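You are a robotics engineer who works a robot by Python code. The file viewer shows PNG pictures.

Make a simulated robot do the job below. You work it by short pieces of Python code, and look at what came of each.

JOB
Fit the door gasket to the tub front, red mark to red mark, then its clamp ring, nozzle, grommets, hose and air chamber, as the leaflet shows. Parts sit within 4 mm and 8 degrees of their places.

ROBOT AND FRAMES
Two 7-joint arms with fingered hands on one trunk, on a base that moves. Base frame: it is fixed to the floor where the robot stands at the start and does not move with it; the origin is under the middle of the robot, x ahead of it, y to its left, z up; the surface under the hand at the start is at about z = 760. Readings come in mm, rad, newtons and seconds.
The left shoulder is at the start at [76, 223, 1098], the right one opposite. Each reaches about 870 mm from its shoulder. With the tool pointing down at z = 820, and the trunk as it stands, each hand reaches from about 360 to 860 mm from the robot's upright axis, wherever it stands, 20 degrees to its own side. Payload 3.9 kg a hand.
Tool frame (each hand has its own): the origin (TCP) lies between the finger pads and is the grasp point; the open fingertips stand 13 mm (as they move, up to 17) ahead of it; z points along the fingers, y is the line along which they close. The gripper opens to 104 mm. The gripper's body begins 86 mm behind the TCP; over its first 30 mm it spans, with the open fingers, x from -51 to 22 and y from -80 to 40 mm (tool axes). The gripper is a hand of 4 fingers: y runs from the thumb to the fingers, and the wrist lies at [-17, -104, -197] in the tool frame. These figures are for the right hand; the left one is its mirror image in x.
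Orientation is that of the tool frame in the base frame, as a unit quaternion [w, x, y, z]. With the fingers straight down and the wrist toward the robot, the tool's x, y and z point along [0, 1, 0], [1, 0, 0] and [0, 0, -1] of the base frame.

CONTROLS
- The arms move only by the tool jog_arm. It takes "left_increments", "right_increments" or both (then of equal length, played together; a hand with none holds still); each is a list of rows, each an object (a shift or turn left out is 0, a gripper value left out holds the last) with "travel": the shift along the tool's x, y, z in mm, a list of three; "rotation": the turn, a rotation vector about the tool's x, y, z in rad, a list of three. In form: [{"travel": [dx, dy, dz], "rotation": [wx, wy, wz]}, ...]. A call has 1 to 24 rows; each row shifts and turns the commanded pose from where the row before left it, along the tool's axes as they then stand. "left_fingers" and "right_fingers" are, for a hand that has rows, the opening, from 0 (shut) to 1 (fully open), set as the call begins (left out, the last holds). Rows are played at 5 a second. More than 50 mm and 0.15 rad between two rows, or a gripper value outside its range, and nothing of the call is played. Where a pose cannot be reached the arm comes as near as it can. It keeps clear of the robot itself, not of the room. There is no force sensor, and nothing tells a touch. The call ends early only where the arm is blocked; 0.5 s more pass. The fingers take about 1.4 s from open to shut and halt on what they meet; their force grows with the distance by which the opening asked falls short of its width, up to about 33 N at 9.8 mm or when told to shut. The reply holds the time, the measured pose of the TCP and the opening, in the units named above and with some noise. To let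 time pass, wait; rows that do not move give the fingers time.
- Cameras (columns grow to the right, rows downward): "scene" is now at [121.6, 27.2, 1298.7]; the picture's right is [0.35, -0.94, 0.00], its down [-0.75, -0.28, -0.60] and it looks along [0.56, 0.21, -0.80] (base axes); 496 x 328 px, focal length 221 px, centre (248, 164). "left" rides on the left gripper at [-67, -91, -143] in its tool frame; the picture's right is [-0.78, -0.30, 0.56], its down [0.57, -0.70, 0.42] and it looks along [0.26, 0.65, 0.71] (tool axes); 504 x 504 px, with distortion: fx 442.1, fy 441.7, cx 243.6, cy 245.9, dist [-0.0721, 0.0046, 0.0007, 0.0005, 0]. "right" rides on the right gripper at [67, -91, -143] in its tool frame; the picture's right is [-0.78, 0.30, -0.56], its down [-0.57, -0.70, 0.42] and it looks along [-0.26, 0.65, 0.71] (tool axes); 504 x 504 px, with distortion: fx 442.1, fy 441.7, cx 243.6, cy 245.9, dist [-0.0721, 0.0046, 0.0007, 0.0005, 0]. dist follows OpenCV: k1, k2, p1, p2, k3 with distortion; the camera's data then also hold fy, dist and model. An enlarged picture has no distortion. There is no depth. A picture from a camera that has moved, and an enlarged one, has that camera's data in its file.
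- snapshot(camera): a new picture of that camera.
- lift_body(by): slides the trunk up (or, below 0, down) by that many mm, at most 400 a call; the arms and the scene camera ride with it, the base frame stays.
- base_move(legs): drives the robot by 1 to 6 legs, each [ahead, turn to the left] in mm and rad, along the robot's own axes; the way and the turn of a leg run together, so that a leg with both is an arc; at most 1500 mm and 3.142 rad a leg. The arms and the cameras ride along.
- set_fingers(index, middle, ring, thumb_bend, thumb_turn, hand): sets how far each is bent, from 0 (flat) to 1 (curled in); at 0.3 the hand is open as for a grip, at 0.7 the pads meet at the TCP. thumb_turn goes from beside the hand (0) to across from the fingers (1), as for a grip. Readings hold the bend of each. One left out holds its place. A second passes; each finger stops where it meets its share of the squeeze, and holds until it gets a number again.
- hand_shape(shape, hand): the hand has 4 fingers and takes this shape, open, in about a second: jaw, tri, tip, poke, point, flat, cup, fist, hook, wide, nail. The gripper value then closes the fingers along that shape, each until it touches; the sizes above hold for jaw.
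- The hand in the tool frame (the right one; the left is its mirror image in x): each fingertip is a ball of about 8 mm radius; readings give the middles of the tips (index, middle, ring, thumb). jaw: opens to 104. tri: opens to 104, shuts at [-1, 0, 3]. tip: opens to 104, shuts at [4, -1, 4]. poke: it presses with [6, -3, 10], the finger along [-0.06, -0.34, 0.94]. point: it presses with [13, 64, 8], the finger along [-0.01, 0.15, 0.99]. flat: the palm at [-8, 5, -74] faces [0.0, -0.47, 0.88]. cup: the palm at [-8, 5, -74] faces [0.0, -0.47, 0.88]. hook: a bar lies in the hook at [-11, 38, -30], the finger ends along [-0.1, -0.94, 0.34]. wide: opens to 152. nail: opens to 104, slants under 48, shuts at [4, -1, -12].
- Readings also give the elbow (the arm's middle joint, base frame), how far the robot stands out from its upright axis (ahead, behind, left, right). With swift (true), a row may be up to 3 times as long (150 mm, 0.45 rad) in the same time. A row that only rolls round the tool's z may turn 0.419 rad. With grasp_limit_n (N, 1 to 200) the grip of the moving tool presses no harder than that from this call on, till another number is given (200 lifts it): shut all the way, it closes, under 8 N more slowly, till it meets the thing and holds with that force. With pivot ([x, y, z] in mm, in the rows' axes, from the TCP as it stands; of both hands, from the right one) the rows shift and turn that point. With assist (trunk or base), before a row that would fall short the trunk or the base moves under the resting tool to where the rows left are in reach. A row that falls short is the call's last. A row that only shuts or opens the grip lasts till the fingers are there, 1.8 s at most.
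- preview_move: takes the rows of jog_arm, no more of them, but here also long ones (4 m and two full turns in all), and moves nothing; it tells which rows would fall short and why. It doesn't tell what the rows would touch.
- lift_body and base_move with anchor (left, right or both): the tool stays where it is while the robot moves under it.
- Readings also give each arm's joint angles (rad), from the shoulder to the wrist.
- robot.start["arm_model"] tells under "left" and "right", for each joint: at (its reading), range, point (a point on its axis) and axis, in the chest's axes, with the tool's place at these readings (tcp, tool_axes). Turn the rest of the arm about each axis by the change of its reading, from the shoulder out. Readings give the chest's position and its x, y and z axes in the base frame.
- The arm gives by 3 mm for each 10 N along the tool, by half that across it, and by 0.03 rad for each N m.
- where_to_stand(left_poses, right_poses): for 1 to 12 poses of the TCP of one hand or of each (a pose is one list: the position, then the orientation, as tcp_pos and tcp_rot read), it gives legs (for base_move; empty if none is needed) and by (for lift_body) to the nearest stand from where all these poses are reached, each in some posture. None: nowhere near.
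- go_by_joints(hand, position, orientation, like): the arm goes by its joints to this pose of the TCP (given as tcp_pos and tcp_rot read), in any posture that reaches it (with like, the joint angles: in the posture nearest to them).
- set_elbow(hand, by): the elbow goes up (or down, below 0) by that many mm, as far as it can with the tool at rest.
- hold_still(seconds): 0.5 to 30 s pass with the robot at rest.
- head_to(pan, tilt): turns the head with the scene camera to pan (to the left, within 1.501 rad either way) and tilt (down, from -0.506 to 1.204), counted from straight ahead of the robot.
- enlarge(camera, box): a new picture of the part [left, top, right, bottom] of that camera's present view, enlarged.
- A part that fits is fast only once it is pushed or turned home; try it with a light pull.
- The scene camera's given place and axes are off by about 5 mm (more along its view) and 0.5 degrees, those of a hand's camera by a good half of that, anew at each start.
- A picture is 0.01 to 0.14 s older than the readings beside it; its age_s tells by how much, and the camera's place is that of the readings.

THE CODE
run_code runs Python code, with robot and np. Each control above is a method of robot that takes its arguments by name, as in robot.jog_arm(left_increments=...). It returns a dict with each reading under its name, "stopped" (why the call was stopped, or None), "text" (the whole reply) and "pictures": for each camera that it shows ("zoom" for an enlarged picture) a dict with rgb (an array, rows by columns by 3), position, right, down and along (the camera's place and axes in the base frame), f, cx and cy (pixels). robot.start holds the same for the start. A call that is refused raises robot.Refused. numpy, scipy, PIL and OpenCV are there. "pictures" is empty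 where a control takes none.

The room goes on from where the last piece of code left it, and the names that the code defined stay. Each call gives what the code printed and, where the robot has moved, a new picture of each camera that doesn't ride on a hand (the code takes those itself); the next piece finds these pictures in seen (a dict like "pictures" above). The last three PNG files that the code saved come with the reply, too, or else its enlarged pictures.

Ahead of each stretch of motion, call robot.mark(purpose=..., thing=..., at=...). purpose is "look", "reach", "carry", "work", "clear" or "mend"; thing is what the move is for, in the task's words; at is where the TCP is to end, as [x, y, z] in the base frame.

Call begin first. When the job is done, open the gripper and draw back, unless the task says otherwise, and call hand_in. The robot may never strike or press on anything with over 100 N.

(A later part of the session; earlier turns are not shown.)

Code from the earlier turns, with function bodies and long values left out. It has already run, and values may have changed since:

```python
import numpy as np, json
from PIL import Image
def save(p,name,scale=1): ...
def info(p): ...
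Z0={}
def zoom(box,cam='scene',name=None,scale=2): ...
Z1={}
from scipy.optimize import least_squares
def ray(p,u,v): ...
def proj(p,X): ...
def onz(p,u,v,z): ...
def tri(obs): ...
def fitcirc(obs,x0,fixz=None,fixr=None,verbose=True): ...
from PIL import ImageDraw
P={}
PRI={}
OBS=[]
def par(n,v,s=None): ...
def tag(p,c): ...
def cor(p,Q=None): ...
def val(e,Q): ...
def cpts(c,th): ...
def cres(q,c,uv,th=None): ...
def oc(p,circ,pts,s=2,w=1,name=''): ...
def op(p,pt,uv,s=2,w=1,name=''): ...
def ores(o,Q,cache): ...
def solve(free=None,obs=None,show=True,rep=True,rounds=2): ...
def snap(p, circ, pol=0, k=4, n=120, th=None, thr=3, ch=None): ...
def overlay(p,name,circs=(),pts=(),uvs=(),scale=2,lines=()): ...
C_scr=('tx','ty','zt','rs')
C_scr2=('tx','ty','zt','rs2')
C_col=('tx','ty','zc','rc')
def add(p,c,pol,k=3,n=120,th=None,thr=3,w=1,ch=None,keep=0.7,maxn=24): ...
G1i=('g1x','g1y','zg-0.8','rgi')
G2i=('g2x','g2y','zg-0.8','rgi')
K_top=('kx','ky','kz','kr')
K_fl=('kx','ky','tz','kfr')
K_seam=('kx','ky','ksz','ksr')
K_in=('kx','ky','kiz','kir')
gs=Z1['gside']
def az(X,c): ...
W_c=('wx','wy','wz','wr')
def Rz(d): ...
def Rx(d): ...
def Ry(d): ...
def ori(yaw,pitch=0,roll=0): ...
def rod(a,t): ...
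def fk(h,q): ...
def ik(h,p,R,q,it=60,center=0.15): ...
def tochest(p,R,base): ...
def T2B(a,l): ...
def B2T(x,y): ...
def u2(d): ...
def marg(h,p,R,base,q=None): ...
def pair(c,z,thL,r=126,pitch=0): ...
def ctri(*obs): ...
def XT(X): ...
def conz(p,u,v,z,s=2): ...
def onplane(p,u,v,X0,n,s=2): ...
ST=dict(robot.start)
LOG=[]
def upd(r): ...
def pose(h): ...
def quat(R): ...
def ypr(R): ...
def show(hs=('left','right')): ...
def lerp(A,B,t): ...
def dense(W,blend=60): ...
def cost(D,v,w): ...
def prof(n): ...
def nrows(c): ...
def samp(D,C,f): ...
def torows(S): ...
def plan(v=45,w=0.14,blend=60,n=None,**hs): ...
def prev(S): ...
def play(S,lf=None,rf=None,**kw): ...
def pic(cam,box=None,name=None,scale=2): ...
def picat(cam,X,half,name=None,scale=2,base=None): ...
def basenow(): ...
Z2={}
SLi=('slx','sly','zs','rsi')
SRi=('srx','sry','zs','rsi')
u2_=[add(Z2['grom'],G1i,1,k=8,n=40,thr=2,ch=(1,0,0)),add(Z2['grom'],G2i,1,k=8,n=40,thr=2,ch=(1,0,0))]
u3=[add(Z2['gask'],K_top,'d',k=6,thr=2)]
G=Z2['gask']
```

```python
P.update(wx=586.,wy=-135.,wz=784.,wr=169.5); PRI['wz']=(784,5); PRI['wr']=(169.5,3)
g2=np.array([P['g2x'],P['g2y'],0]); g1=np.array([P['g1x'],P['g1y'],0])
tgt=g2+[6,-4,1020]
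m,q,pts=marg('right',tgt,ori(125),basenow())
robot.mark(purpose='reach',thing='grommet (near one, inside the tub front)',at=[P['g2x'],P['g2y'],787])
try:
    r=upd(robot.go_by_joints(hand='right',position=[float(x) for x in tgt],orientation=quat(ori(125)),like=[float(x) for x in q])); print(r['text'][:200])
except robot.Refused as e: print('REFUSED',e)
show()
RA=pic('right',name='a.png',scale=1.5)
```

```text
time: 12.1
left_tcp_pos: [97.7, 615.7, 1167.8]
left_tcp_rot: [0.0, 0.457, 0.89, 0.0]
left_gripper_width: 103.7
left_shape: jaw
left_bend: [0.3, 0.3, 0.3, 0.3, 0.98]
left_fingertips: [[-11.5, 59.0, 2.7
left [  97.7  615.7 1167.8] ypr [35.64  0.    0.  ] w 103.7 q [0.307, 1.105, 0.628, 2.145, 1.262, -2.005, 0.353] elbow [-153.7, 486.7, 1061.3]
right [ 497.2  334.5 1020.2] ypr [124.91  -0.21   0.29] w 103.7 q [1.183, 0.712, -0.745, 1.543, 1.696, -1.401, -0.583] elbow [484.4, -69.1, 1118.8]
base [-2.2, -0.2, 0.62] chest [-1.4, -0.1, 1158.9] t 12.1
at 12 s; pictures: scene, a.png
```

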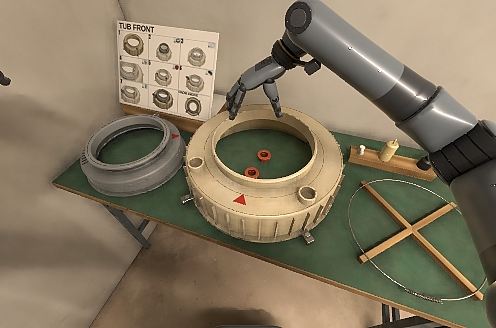

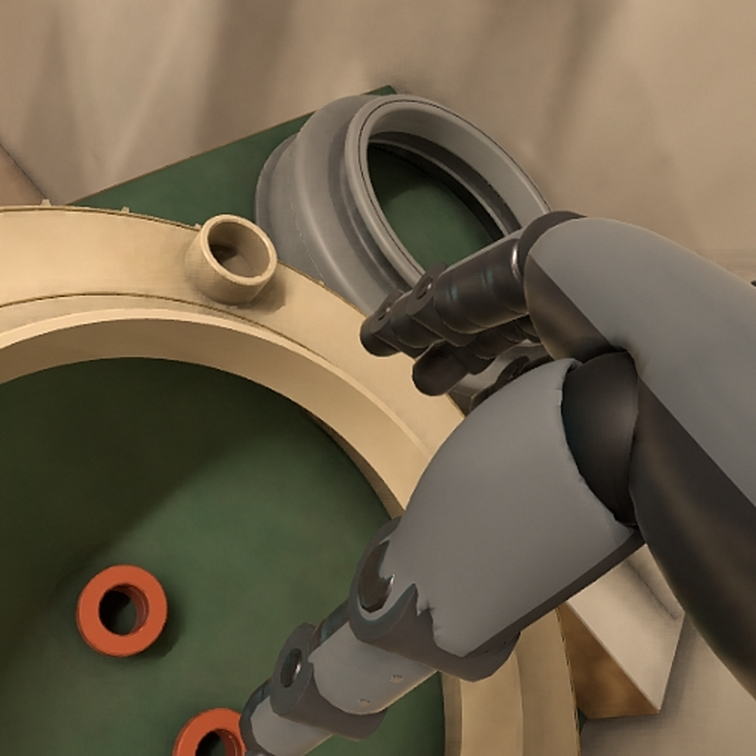

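```python
Z3={}
Z3['p3']=pic('scene',[170,38,222,72],'c.png')
Z3['g']=pic('right',[30,360,174,504]); Z3['s']=pic('right',[110,125,205,220]); Z3['k']=pic('right',[160,45,370,255]); Z3['t']=pic('right',[0,120,300,420])
ua=[add(Z3['g'],G1i,1,k=8,n=40,thr=2,ch=(1,0,0)),add(Z3['g'],G2i,1,k=8,n=40,thr=2,ch=(1,0,0))]
ub=[add(Z3['s'],SLi,1,k=10,n=40,thr=1.5)]
uc=[add(Z3['k'],K_top,'d',k=8,thr=2,th=(100,290))]
ud=[add(Z3['t'],C_scr,'d',k=4,thr=1.2,th=(140,200)),add(Z3['t'],C_scr2,'d',k=4,thr=1.2,th=(155,200),n=40),add(Z3['t'],C_col,1,k=4,thr=3,th=(100,220))]
solve()
a=overlay(Z3['g'],None,[G1i,G2i],uvs=ua,scale=1); b=overlay(Z3['s'],None,[SLi],uvs=ub,scale=1); d=overlay(Z3['t'],None,[C_scr,C_scr2,C_col],uvs=ud,scale=1)
def grid(ims,name,cols=2):
    w=max(i.width for i in ims); h=max(i.height for i in ims); o=Image.new('RGB',(w*cols,h*((len(ims)+cols-1)//cols)))
    for k,i in enumerate(ims): o.paste(i,((k%cols)*w,(k//cols)*h))
    o.save(name)
grid([a,b,d],'a.png'); overlay(Z3['k'],'b.png',[K_top,K_fl,K_seam,K_in],uvs=uc)
```

```text
scene_t0=4.4±0.6, scene_r0=-0.0035±0.0007, scene_t1=2.6±1.1, scene_r1=-0.0063±0.0009, scene_t2=3.4±0.9, scene_r2=0.0022±0.0008, left_t0=0.2±1.1, left_r0=0.0006±0.0019, left_t1=2.0±1.0, left_r1=0.0008±0.0020, left_t2=-3.0±1.2, left_r2=-0.0017±0.0025, right_t0=1.1±1.0, right_r0=0.0021±0.0013, right_t1=1.6±0.8, right_r1=-0.0002±0.0013, right_t2=-5.7±1.0, right_r2=0.0031±0.0014, tz=762.0±1.5, tx=528.7±0.3, ty=321.9±0.2, zt=882.2±1.5, rs=181.7±0.2, rs2=231.4±0.2, zc=915.8±1.5, rc=148.7±0.2, slx=352.2±0.3, sly=430.9±0.4, srx=440.6±0.4, sry=134.3±0.2, zs=903.7±1.5, rsi=18.0±0.1, rso=22.9±0.3, g1x=585.9±0.4, g1y=350.1±0.3, g2x=492.1±0.3, g2y=338.3±0.2, zg=785.2±1.6, rgi=13.4±0.1, rgo=24.0±300.0, rb=250.0±300.0, h1x=805.7±0.9, h1y=112.0±0.6, h1z=790.8±1.6,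 h2x=749.6±0.6, h2y=95.0±0.5, h3x=826.5±1.0, h3y=-162.9±0.7, kx=323.7±0.5, ky=736.0±0.8, kz=855.2±1.5, kr=127.2±0.3, kfr=176.0±0.4, ksz=806.2±1.7, ksr=166.4±0.8, kiz=823.4±1.6, kir=115.8±0.7, wx=584.0±2.8, wy=-136.4±2.6, wz=785.4±4.6, wr=170.8±2.1
scene ('h1x', 'h1y', 'h1z') 2 rms 1.11 mean 0.21
right ('h3x', 'h3y', 'tz') 2 rms 0.95 mean 0.85
scene ('kx', 'ky', 'tz', 'kfr') 5 rms 0.97 mean 0.01
scene ('kx', 'ky', 'ksz', 'ksr') 5 rms 0.95 mean 0.16
scene ('kx', 'ky', 'tz', 'kfr') 8 rms 0.99 mean 0.01
scene ('kx', 'ky', 'ksz', 'ksr') 7 rms 1.20 mean -0.28
scene ('kx', 'ky', 'kiz', 'kir') 6 rms 1.91 mean -0.48
right ('tx', 'ty', 'zt', 'rs') 6 rms 1.85 mean -1.84
right ('tx', 'ty', 'zc', 'rc') 24 rms 1.05 mean 0.46
at 12 s; pictures: c.png, a.png, b.png
```

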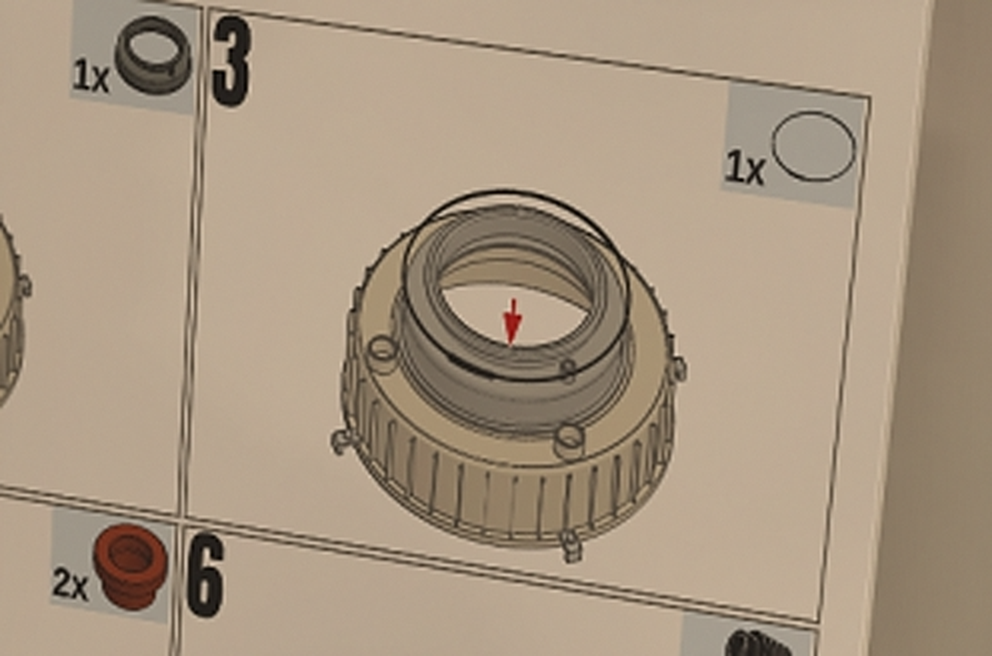

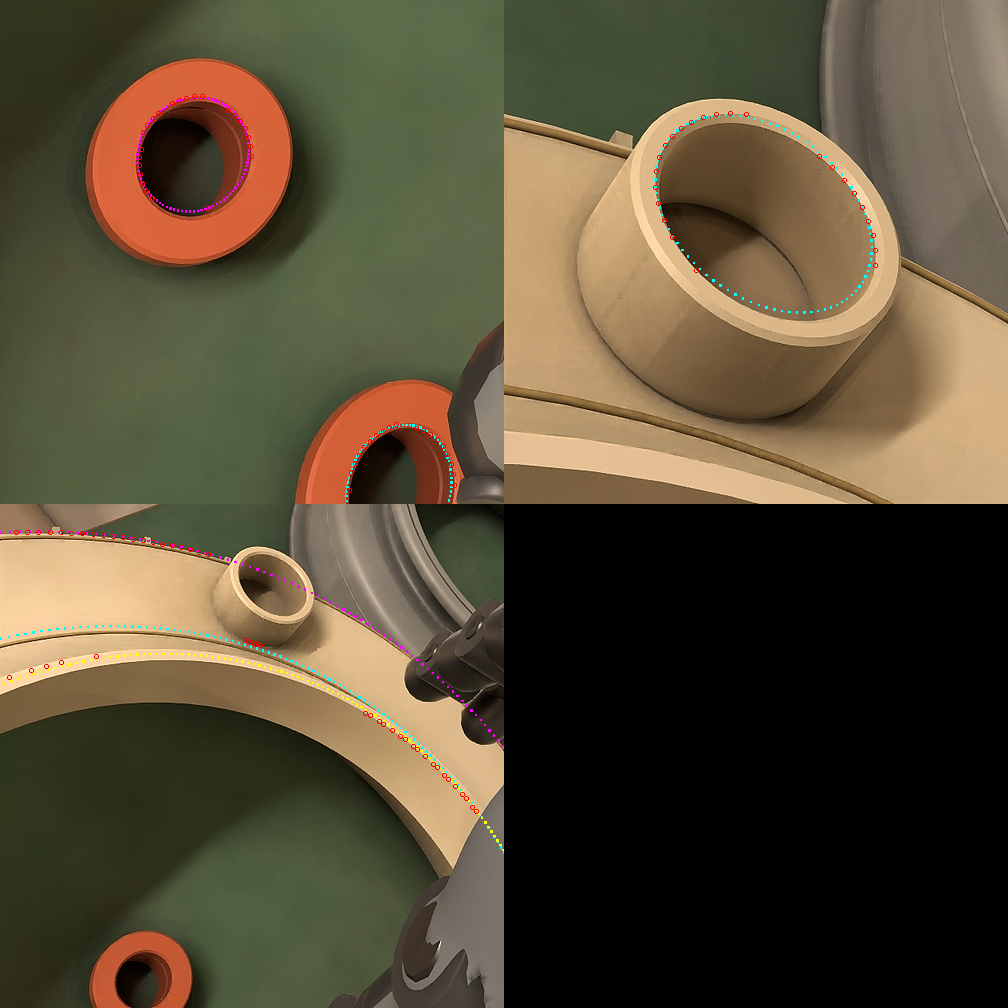

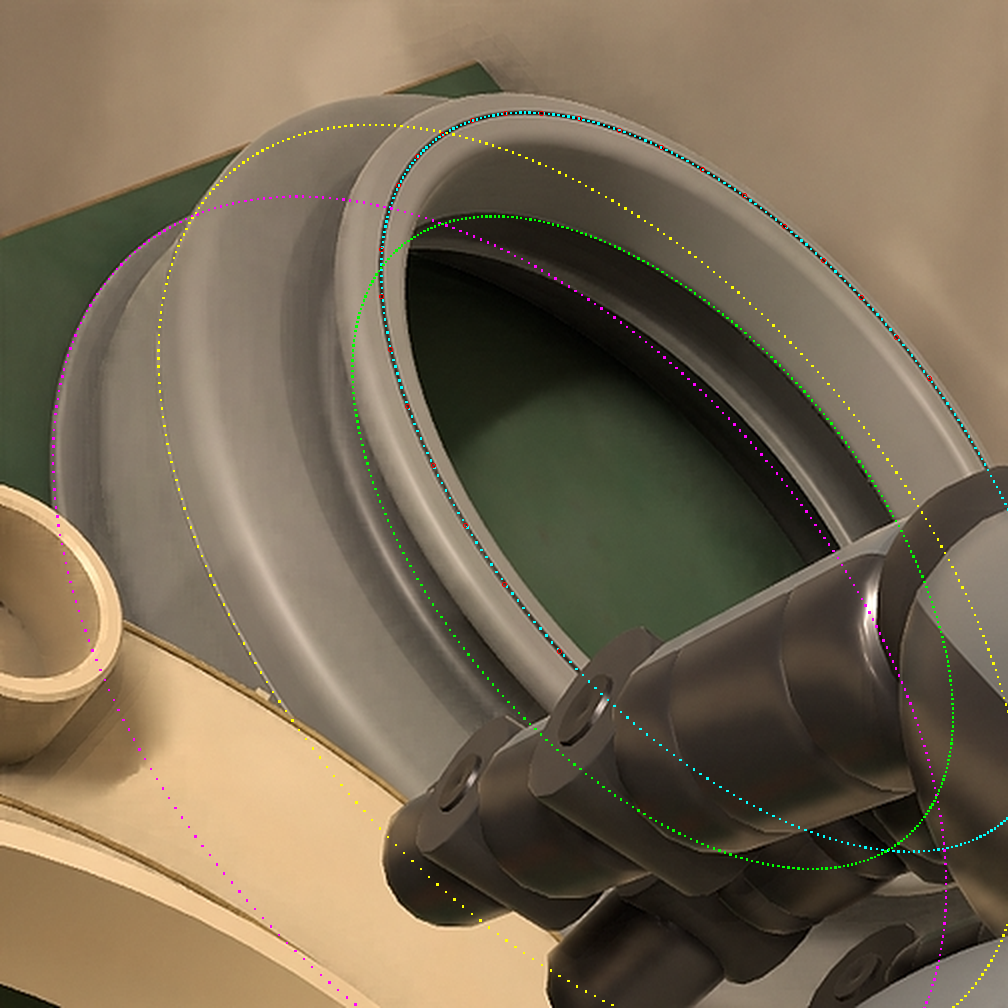

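```python
def drop(*ps): OBS[:]=[o for o in OBS if not any(o['p'] is p for p in ps)]
drop(Z3['g'],Z3['s'],Z3['t'])
OBS[:]=[o for o in OBS if o['e'] not in (K_seam,K_in) and not (o['k']=='p' and o['w']<0.6)]
oc(Z3['g'],G2i,[(138,165),(150,197),(190,215),(235,198),(251,155),(205,101),(165,113)],s=1)
oc(Z3['s'],SLi,[(156,170),(196,275),(296,319),(371,262),(226,124),(316,165)],s=1)
oc(Z3['t'],C_scr,[(100,128),(5,138),(200,133),(300,161)],s=1); oc(Z3['t'],C_col,[(100,159),(200,157),(300,180),(5,182)],s=1)
solve(show=False,rep=False,rounds=1)
drop(Z3['g'],Z3['s'],Z3['t'])
ua=[add(Z3['g'],G1i,1,k=4,n=60,thr=2,ch=(1,0,0)),add(Z3['g'],G2i,1,k=4,n=40,thr=2,ch=(1,0,0))]
ub=[add(Z3['s'],SLi,1,k=5,n=40,thr=1.5),add(Z3['s'],C_scr,'d',k=6,n=360,thr=1),add(Z3['s'],C_scr2,'d',k=5,n=360,thr=1)]
ud=[add(Z3['t'],C_scr,'d',k=3,thr=1.2,th=(155,200),n=40),add(Z3['t'],C_col,1,k=3,thr=3,th=(130,220))]
solve()
a=overlay(Z3['g'],None,[G1i,G2i],uvs=ua,scale=1); b=overlay(Z3['s'],None,[SLi,C_scr,C_scr2],uvs=ub,scale=1); d=overlay(Z3['t'],None,[C_scr,C_scr2,C_col],uvs=ud,scale=1)
grid([a,b,d],'a.png')
```

```text
scene_t0=4.4±0.6, scene_r0=-0.0037±0.0007, scene_t1=2.2±1.1, scene_r1=-0.0065±0.0009, scene_t2=3.5±1.0, scene_r2=0.0019±0.0008, left_t0=-0.6±1.1, left_r0=-0.0017±0.0018, left_t1=0.5±1.0, left_r1=0.0002±0.0019, left_t2=-3.8±1.2, left_r2=0.0004±0.0024, right_t0=0.0±1.0, right_r0=-0.0013±0.0013, right_t1=-0.7±0.8, right_r1=0.0019±0.0014, right_t2=-5.4±1.0, right_r2=0.0029±0.0014, tz=762.0±1.5, tx=530.2±0.3, ty=323.1±0.2, zt=880.9±1.5, rs=182.1±0.2, rs2=232.2±0.2, zc=914.8±1.5, rc=149.1±0.2, slx=352.4±0.3, sly=431.4±0.4, srx=441.1±0.4, sry=134.7±0.2, zs=903.4±1.5, rsi=17.9±0.1, rso=22.3±0.3, g1x=586.0±0.4, g1y=350.5±0.3, g2x=492.2±0.3, g2y=338.7±0.2, zg=785.1±1.6, rgi=13.4±0.1, rgo=24.0±300.0,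 rb=250.0±300.0, h1x=806.0±0.9, h1y=112.0±0.6, h1z=791.0±1.6, h2x=749.8±0.7, h2y=95.1±0.5, h3x=826.8±1.0, h3y=-162.6±0.7, kx=323.8±0.5, ky=736.3±0.8, kz=855.1±1.5, kr=127.1±0.3, kfr=176.0±0.4, ksz=806.2±300.0, ksr=166.4±300.0, kiz=823.4±300.0, kir=115.8±300.0, wx=583.9±2.8, wy=-136.2±2.7, wz=785.6±4.6, wr=171.0±2.2
scene ('kx', 'ky', 'tz', 'kfr') 5 rms 0.99 mean -0.01
scene ('kx', 'ky', 'tz', 'kfr') 8 rms 1.02 mean -0.05
right ('tx', 'ty', 'zt', 'rs2') 7 rms 0.75 mean -0.74
at 12 s; pictures: a.png
```

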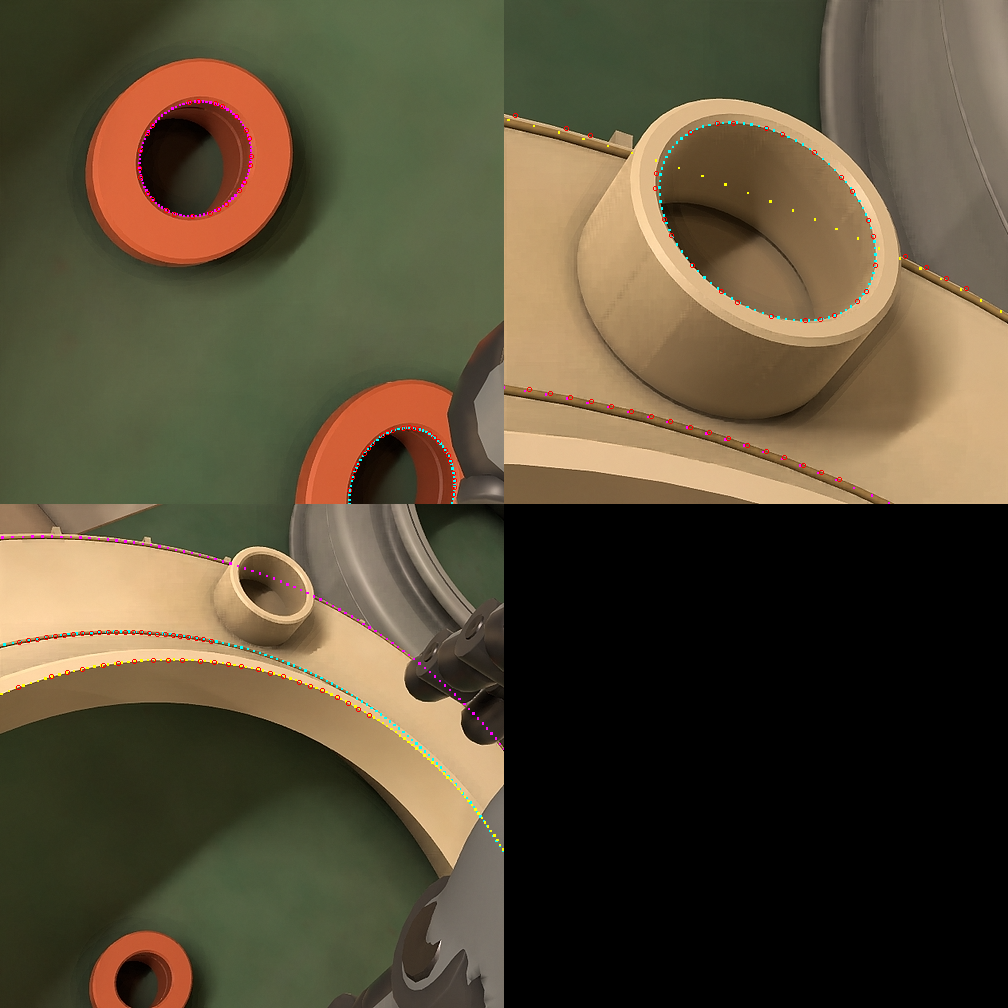

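```python
g2=np.array([P['g2x'],P['g2y'],0]); g1=np.array([P['g1x'],P['g1y'],0])
S=plan(right=[(g2+[0,0,830],ori(125)),(g2+[0,0,787.5],ori(125))],v=32)
prev(S)
r=play(S,rf=0.66)
print(ST['right_fingertips'],ST['right_elbow'])
RB=pic('right',name='a.png')
```

```text
10 rows: every row is in reach
right fingertips at the last pose, as now bent (base frame): [[449.0, 379.0, 784.0], [467.0, 393.0, 783.0], [487.0, 407.0, 787.0], [527.0, 288.0, 787.0]]
right at [494.5 338.2 787.2] miss [ 2.27 -0.46 -0.3 ] rot miss deg [ 0.36 -0.37  0.02] w 70.9 q [0.902, 0.541, -0.911, 1.356, 1.487, -1.114, -0.845]
[[11.2, 41.9, 4.5], [-10.6, 42.2, 3.3], [-32.6, 42.7, -0.2], [0.1, -42.3, 2.8]] [444.3, -67.5, 1023.8]
at 15 s; pictures: scene, a.png
```

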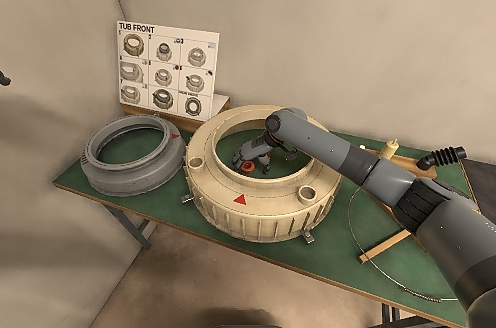

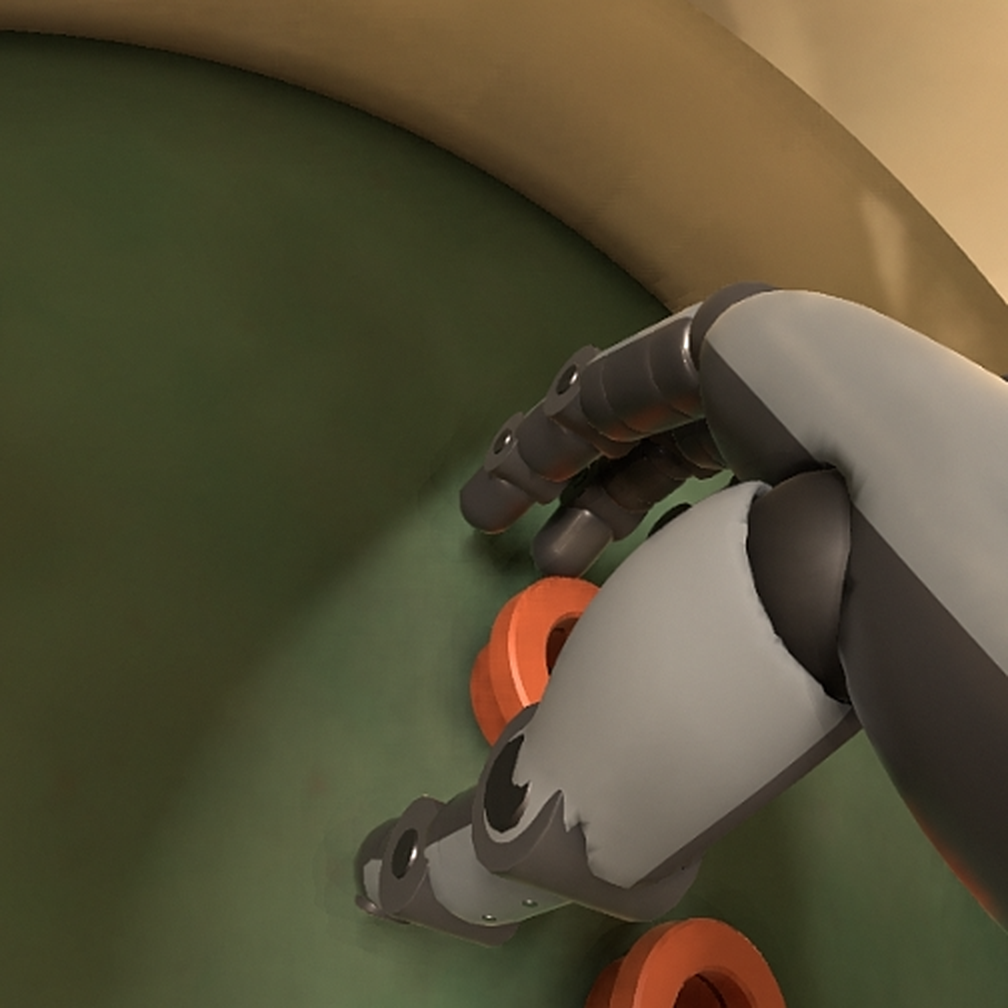

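```python
def tipsw(h): p,R=pose(h); return np.array(ST[h+'_fingertips'])@R.T+p
zb=pic('right',[205,230,365,390])
overlay(zb,'a.png',[G2i,('g2x','g2y','zg-1',24),('g2x','g2y','zg-7',24),('g2x','g2y','tz+9',17.5),('g2x','g2y','tz',16)],pts=[tuple(t) for t in tipsw('right')])
zs=pic('scene',[215,115,305,180])
overlay(zs,'b.png',[G2i,('g2x','g2y','zg-1',24)],pts=[tuple(t) for t in tipsw('right')])
```

```text
at 15 s; pictures: a.png, b.png
```

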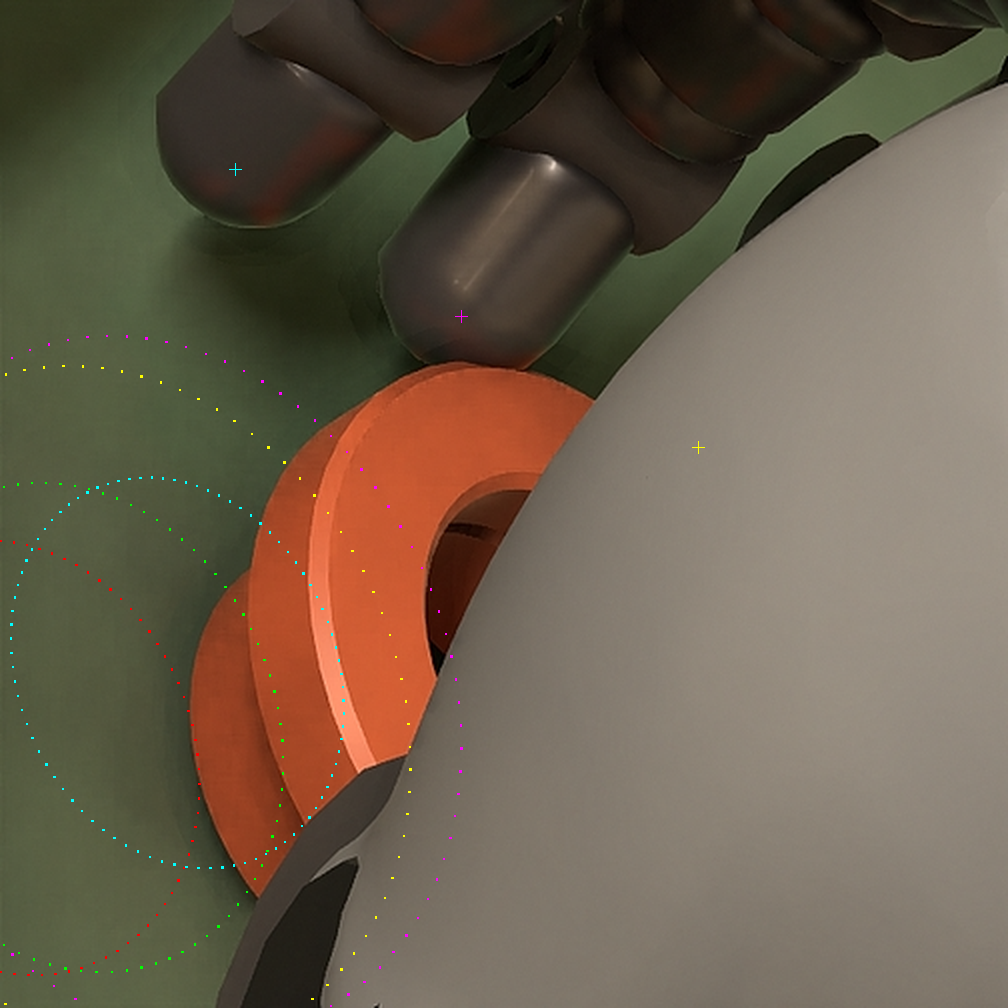

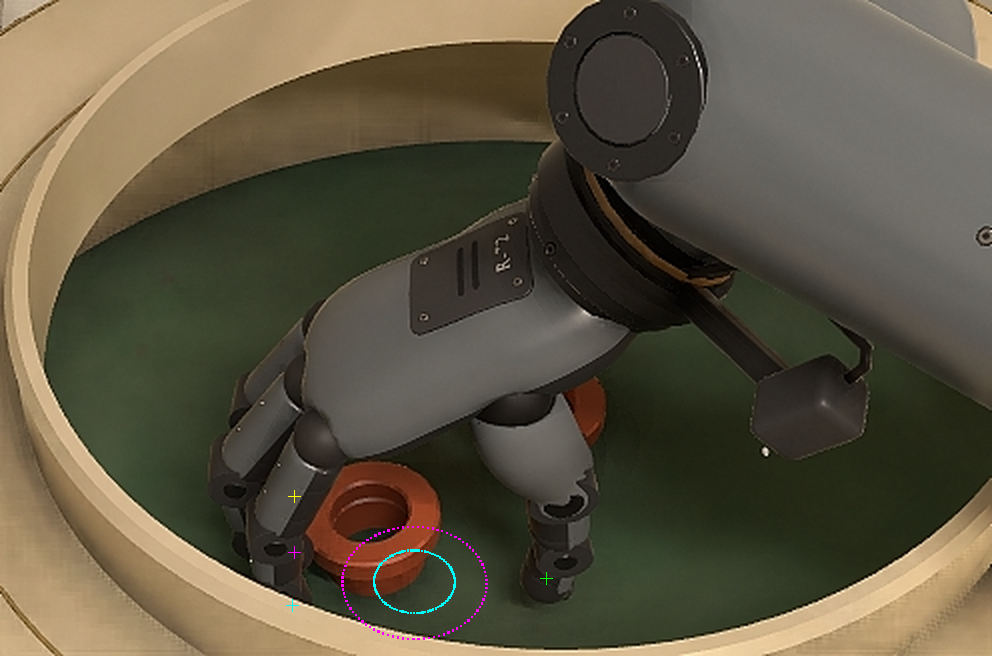

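```python
par('g3x',510); par('g3y',362); par('g3z',785)
n0=len(OBS)
oc(zb,('g3x','g3y','g3z-0.8','rgi'),[(427,600),(440,530),(480,497),(525,490),(437,670)])
oc(zb,('g3x','g3y','g3z-1','24'),[(309,560),(320,480),(372,398),(330,690),(357,768)])
oc(zs,('g3x','g3y','g3z-0.8','rgi'),[(332,515),(370,483),(408,508),(372,541)])
solve(free=['g3x','g3y','g3z'],obs=OBS[n0:],rep='all')
p,R=pose('right'); print('in tool',R.T@(np.array([P['g3x'],P['g3y'],P['g3z']])-p))
overlay(zb,'a.png',[('g3x','g3y','g3z-0.8','rgi'),('g3x','g3y','g3z-1',24),('g3x','g3y','g3z-7',24),('g3x','g3y','g3z-15',18),G1i])
overlay(RB,'b.png',[G1i,('g1x','g1y','zg-1',24),('tx','ty','tz',232)])
print(LOG[-1]['text'])
print(torows(S['right']))
```

```text
g3x=505.2±0.3, g3y=366.8±0.5, g3z=790.3±0.7
right ('g3x', 'g3y', 'g3z-0.8', 'rgi') 5 rms 0.39 mean 0.00
right ('g3x', 'g3y', 'g3z-1', '24') 5 rms 0.55 mean 0.37
scene ('g3x', 'g3y', 'g3z-0.8', 'rgi') 4 rms 0.63 mean 0.38
in tool [-25.15  17.26  -2.9 ]
time: 14.6
left_tcp_pos: [96.9, 615.4, 1168.0]
left_tcp_rot: [0.0, 0.457, 0.89, 0.0]
left_gripper_width: 103.7
left_shape: jaw
left_bend: [0.3, 0.3, 0.3, 0.3, 0.98]
left_fingertips: [[-11.5, 59.0, 2.7], [11.6, 60.5, 4.1], [35.2, 59.7, 0.1], [0.8, -60.4, 0.6]]
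left_joint angles: [0.307, 1.105, 0.628, 2.145, 1.262, -2.005, 0.353]
left_elbow: [-154.4, 483.7, 1061.8]
right_tcp_pos: [494.5, 338.2, 787.2]
right_tcp_rot: [0.004, -0.301, 0.954, 0.002]
right_gripper_width: 70.9
right_shape: jaw
right_bend: [0.43, 0.44, 0.43, 0.42, 0.99]
right_fingertips: [[11.2, 41.9, 4.5], [-10.6, 42.2, 3.3], [-32.6, 42.7, -0.2], [0.1, -42.3, 2.8]]
right_joint angles: [0.902, 0.541, -0.911, 1.356, 1.487, -1.114, -0.845]
right_elbow: [444.3, -67.5, 1023.8]
right joints allow a turn about the tool's z of: [3.316, -0.873]
trunk travel left (down, up): [-609.0, 331.0]
robot x, y, heading: [-2.2, -0.2, 0.62]
stands out: [661.0, 238.0, 559.0, 391.0]
chest position: [-0.4, -0.4, 1158.9]
chest axes: [[0.8128, 0.5826, 0.0005], [-0.5826, 0.8128, -0.0003], [-0.0005, -0.0001, 1.0]]
head pan, tilt: [0.002, 0.85]
[{'travel': [0.02314263123901336, 0.1786047719099792, 6.123771361446551], 'rotation': [0.00011947774185088062, -0.0001648402472755677, -4.8815617305390825e-05]}, {'travel': [0.0724300096685105, 0.5380127367695131, 18.37123824317753], 'rotation': [0.0003584332255526398, -0.0004945207418266998, -0.00014644685191619593]}, {'travel': [0.13572606281283672, 0.9076813735775217, 30.61834362420648], 'rotation': [0.0005973887092544014, -0.0008242012363778355, -0.0002440780865270531]}, {'travel': [0.16073768396069502, 0.9260084080890398, 30.617673738466067], 'rotation': [0.0005973887092544007, -0.0008242012363778339, -0.0002440780865269182]}, {'travel': [0.18574426605805688, 0.9443411371651113, 30.616972290125887], 'rotation': [0.0005973887092544018, -0.0008242012363778357, -0.000244078086526975]}, {'travel': [0.20667968896746688, 0.9476122774218517, 30.616731305756993], 'rotation': [0.0005884488291985571, -0.0008118671227915699, -0.000240425475113387]}, {'travel':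 [0.19872843870247414, 0.8448355314408824, 30.619751295293096], 'rotation': [0.0005167504780766688, -0.0007129468239552105, -0.00021113132194660797]}, {'travel': [0.13536461610371694, 0.5450569244849388, 30.626479192762723], 'rotation': [0.00032948330901521206, -0.0004545793156940177, -0.00013461864002643615]}, {'travel': [0.0028622340903632294, 0.011139782512539593, 18.379230726801303], 'rotation': [6.6817146054584924e-06, -9.218583065984087e-06, -2.7299814850855454e-06]}, {'travel': [0.0, 0.0, 6.126419095458799], 'rotation': [0.0, 0.0, 0.0]}]
at 15 s; pictures: a.png, b.png
```

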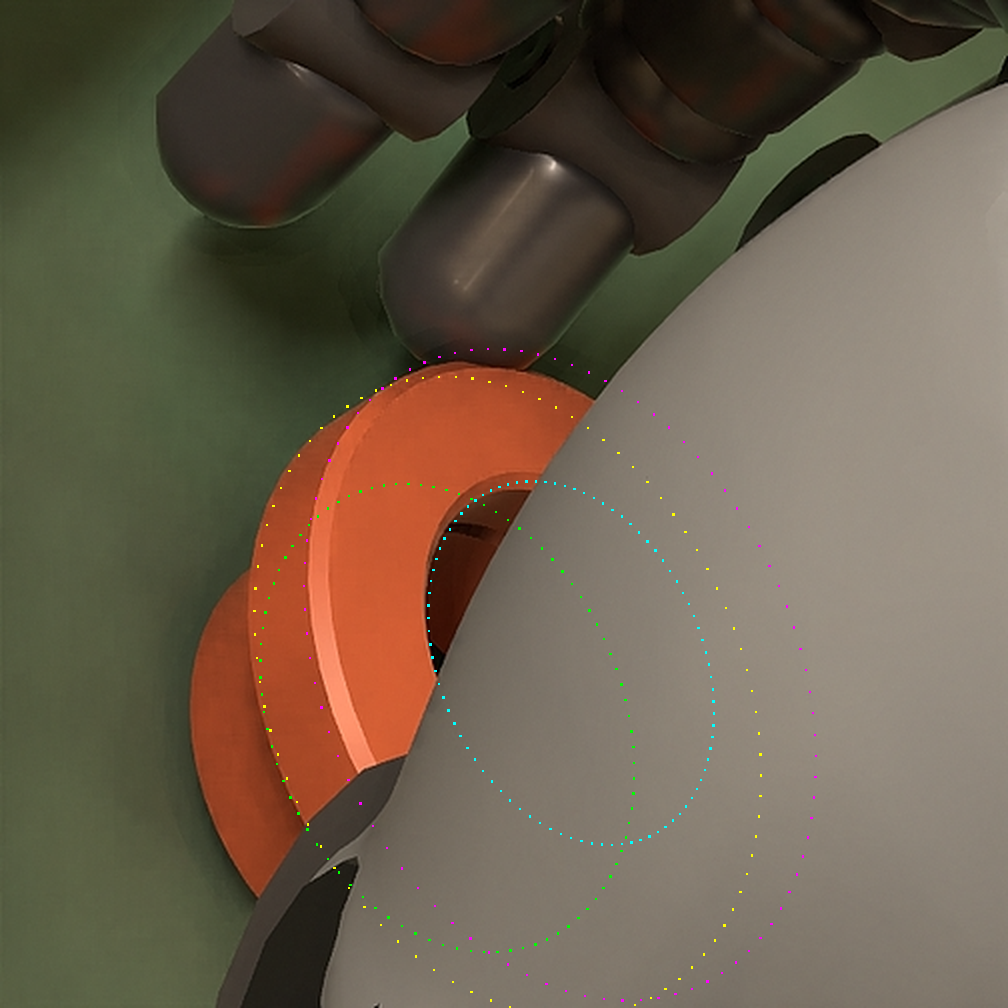

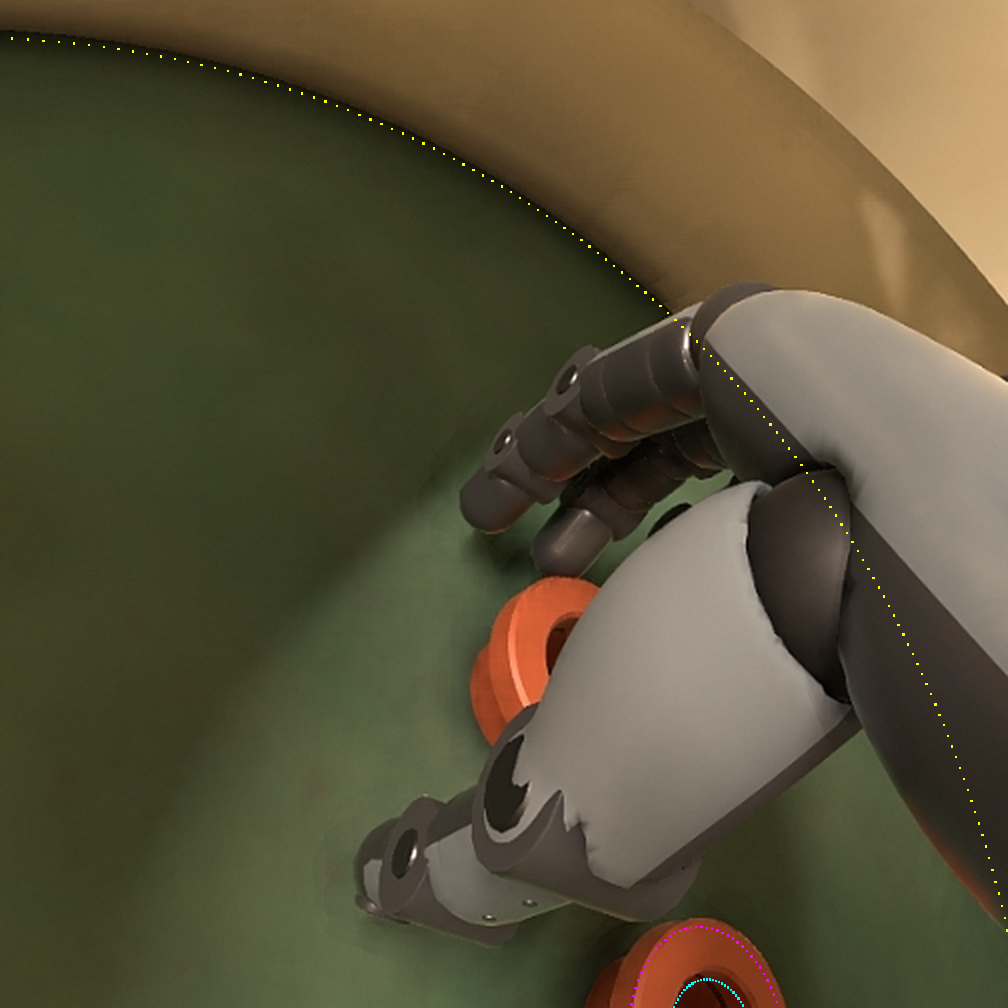

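```python
del OBS[n0:]
for n in('g3x','g3y','g3z'): P.pop(n)
def frame(ax):
    ax=np.array(ax,float); ax/=np.linalg.norm(ax); e1=np.cross([0,1,0],ax); e1/=np.linalg.norm(e1); return np.stack([e1,np.cross(ax,e1),ax],1)
def local(p,c,M):
    q=cor(p); q['position']=M.T@(q['position']-c)
    for k in('right','down','along'): q[k]=M.T@q[k]
    return q
def fitaxi(obs,c0,tilt=(0,0),tp=1.0,verbose=True):
    # obs: (pic, h along axis, radius, pts, scale)
    def f(x):
        M=frame([x[3],x[4],1]); out=[cres(local(p,x[:3],M),(0,0,h,r),np.array(u,float)/s)[0] for p,h,r,u,s in obs]
        return np.r_[np.concatenate(out),(x[3:]-tilt)*0.3/tp]
    s=least_squares(f,np.r_[c0,tilt],loss='soft_l1',f_scale=.5,x_scale=[1,1,1,.03,.03])
    if verbose: print('centre',s.x[:3],'tilt deg x,y',np.degrees(np.arctan(s.x[3:])),'rms',np.sqrt((s.fun**2).mean()).round(2))
    return s.x[:3],frame([s.x[3],s.x[4],1])
def ovaxi(p,name,c,M,prof_,scale=2,im=None):
    q=local(p,c,M)
    if im is None: im=Image.fromarray(p['rgb']); im=im.resize((int(im.width*scale),int(im.height*scale)),Image.LANCZOS)
    d=ImageDraw.Draw(im); cols=['cyan','magenta','yellow','lime','red','blue','white','orange']
    for i,(h,r) in enumerate(prof_):
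        for w in proj(q,cpts((0,0,h,r),np.linspace(0,2*np.pi,360 if r>60 else 72)))*scale:
            if abs(w).max()<1e4: d.rectangle([w[0]-.8,w[1]-.8,w[0]+.8,w[1]+.8],fill=cols[i%8])
    if name: im.save(name)
    return im
GP=[(-0.8,13.4),(-1,24),(-7,24),(-15,18),(-24,16)]
c,M=fitaxi([(zb,-.8,13.4,[(427,600),(440,530),(480,497),(525,490),(437,670)],2),(zb,-1,24,[(309,560),(320,480),(372,398),(330,690),(357,768),(460,362)],2),(zb,-7,24,[(249,600),(265,500),(265,720),(303,820)],2),(zs,-.8,13.4,[(332,515),(370,483),(408,508),(372,541)],2)],[505,367,790])
p,R=pose('right'); print('in tool',R.T@(c-p),R.T@M[:,2])
ovaxi(zb,'a.png',c,M,GP)
zs2=picat('scene',c,40); ovaxi(zs2,'b.png',c,M,GP)
```

```text
centre [505.13 366.27 789.63] tilt deg x,y [-1.42  5.89] rms 0.23
in tool [-24.84  16.89  -2.19] [-0.05  0.1  -0.99]
at 15 s; pictures: a.png, b.png
```

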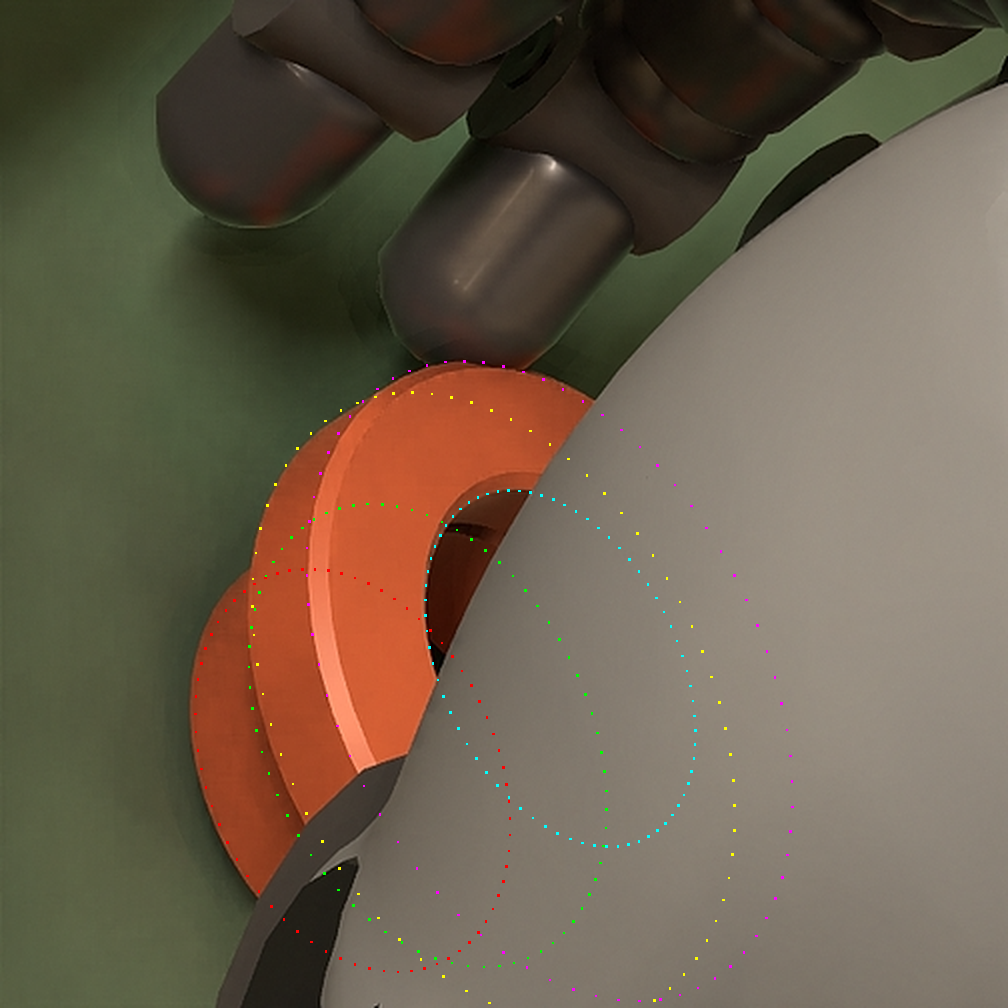

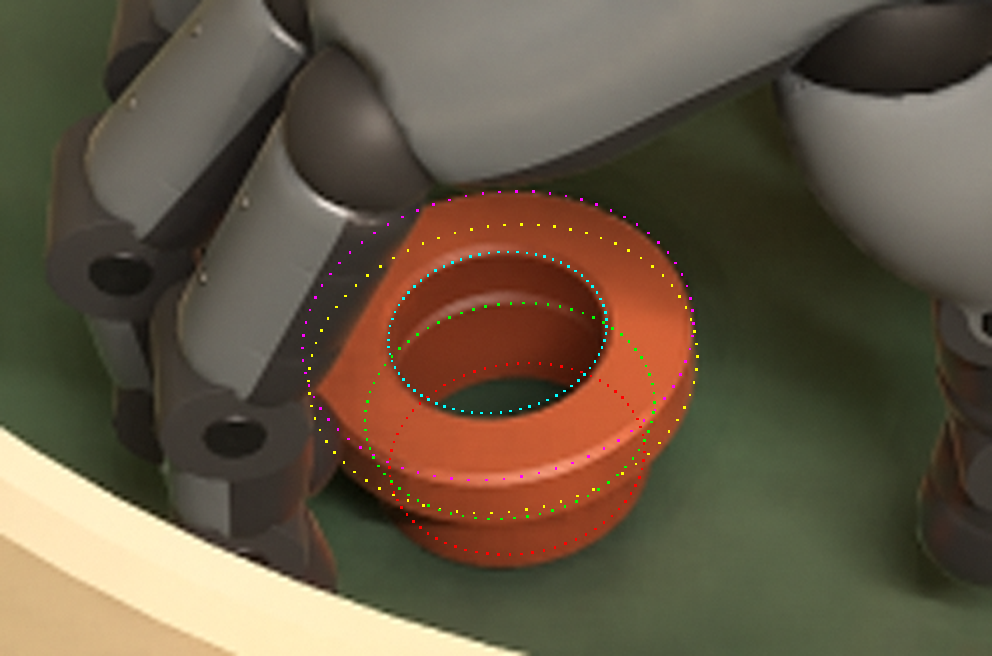

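```python
robot.mark(purpose='mend',thing='grommet (near one), shifted inside the tub front',at=[505,365,786])
S=plan(right=[(np.array([505.5,364.5,786.5]),ori(125))],v=8)
r=play(S)
zb=pic('right',[170,230,370,430],'a.png'); zs=picat('scene',[505,365,785],60,'b.png')
print(ST['right_fingertips'])
```

```text
right at [504.1 363.4 785.9] miss [-1.4 -1.1 -0.6] rot miss deg [-0.18 -0.18 -0.09] w 71.6 q [0.974, 0.442, -0.911, 1.171, 1.508, -1.129, -0.909]
[[11.2, 41.9, 4.5], [-10.6, 42.2, 3.3], [-32.5, 41.8, 0.8], [0.1, -42.3, 2.8]]
at 16 s; pictures: scene, a.png, b.png
```

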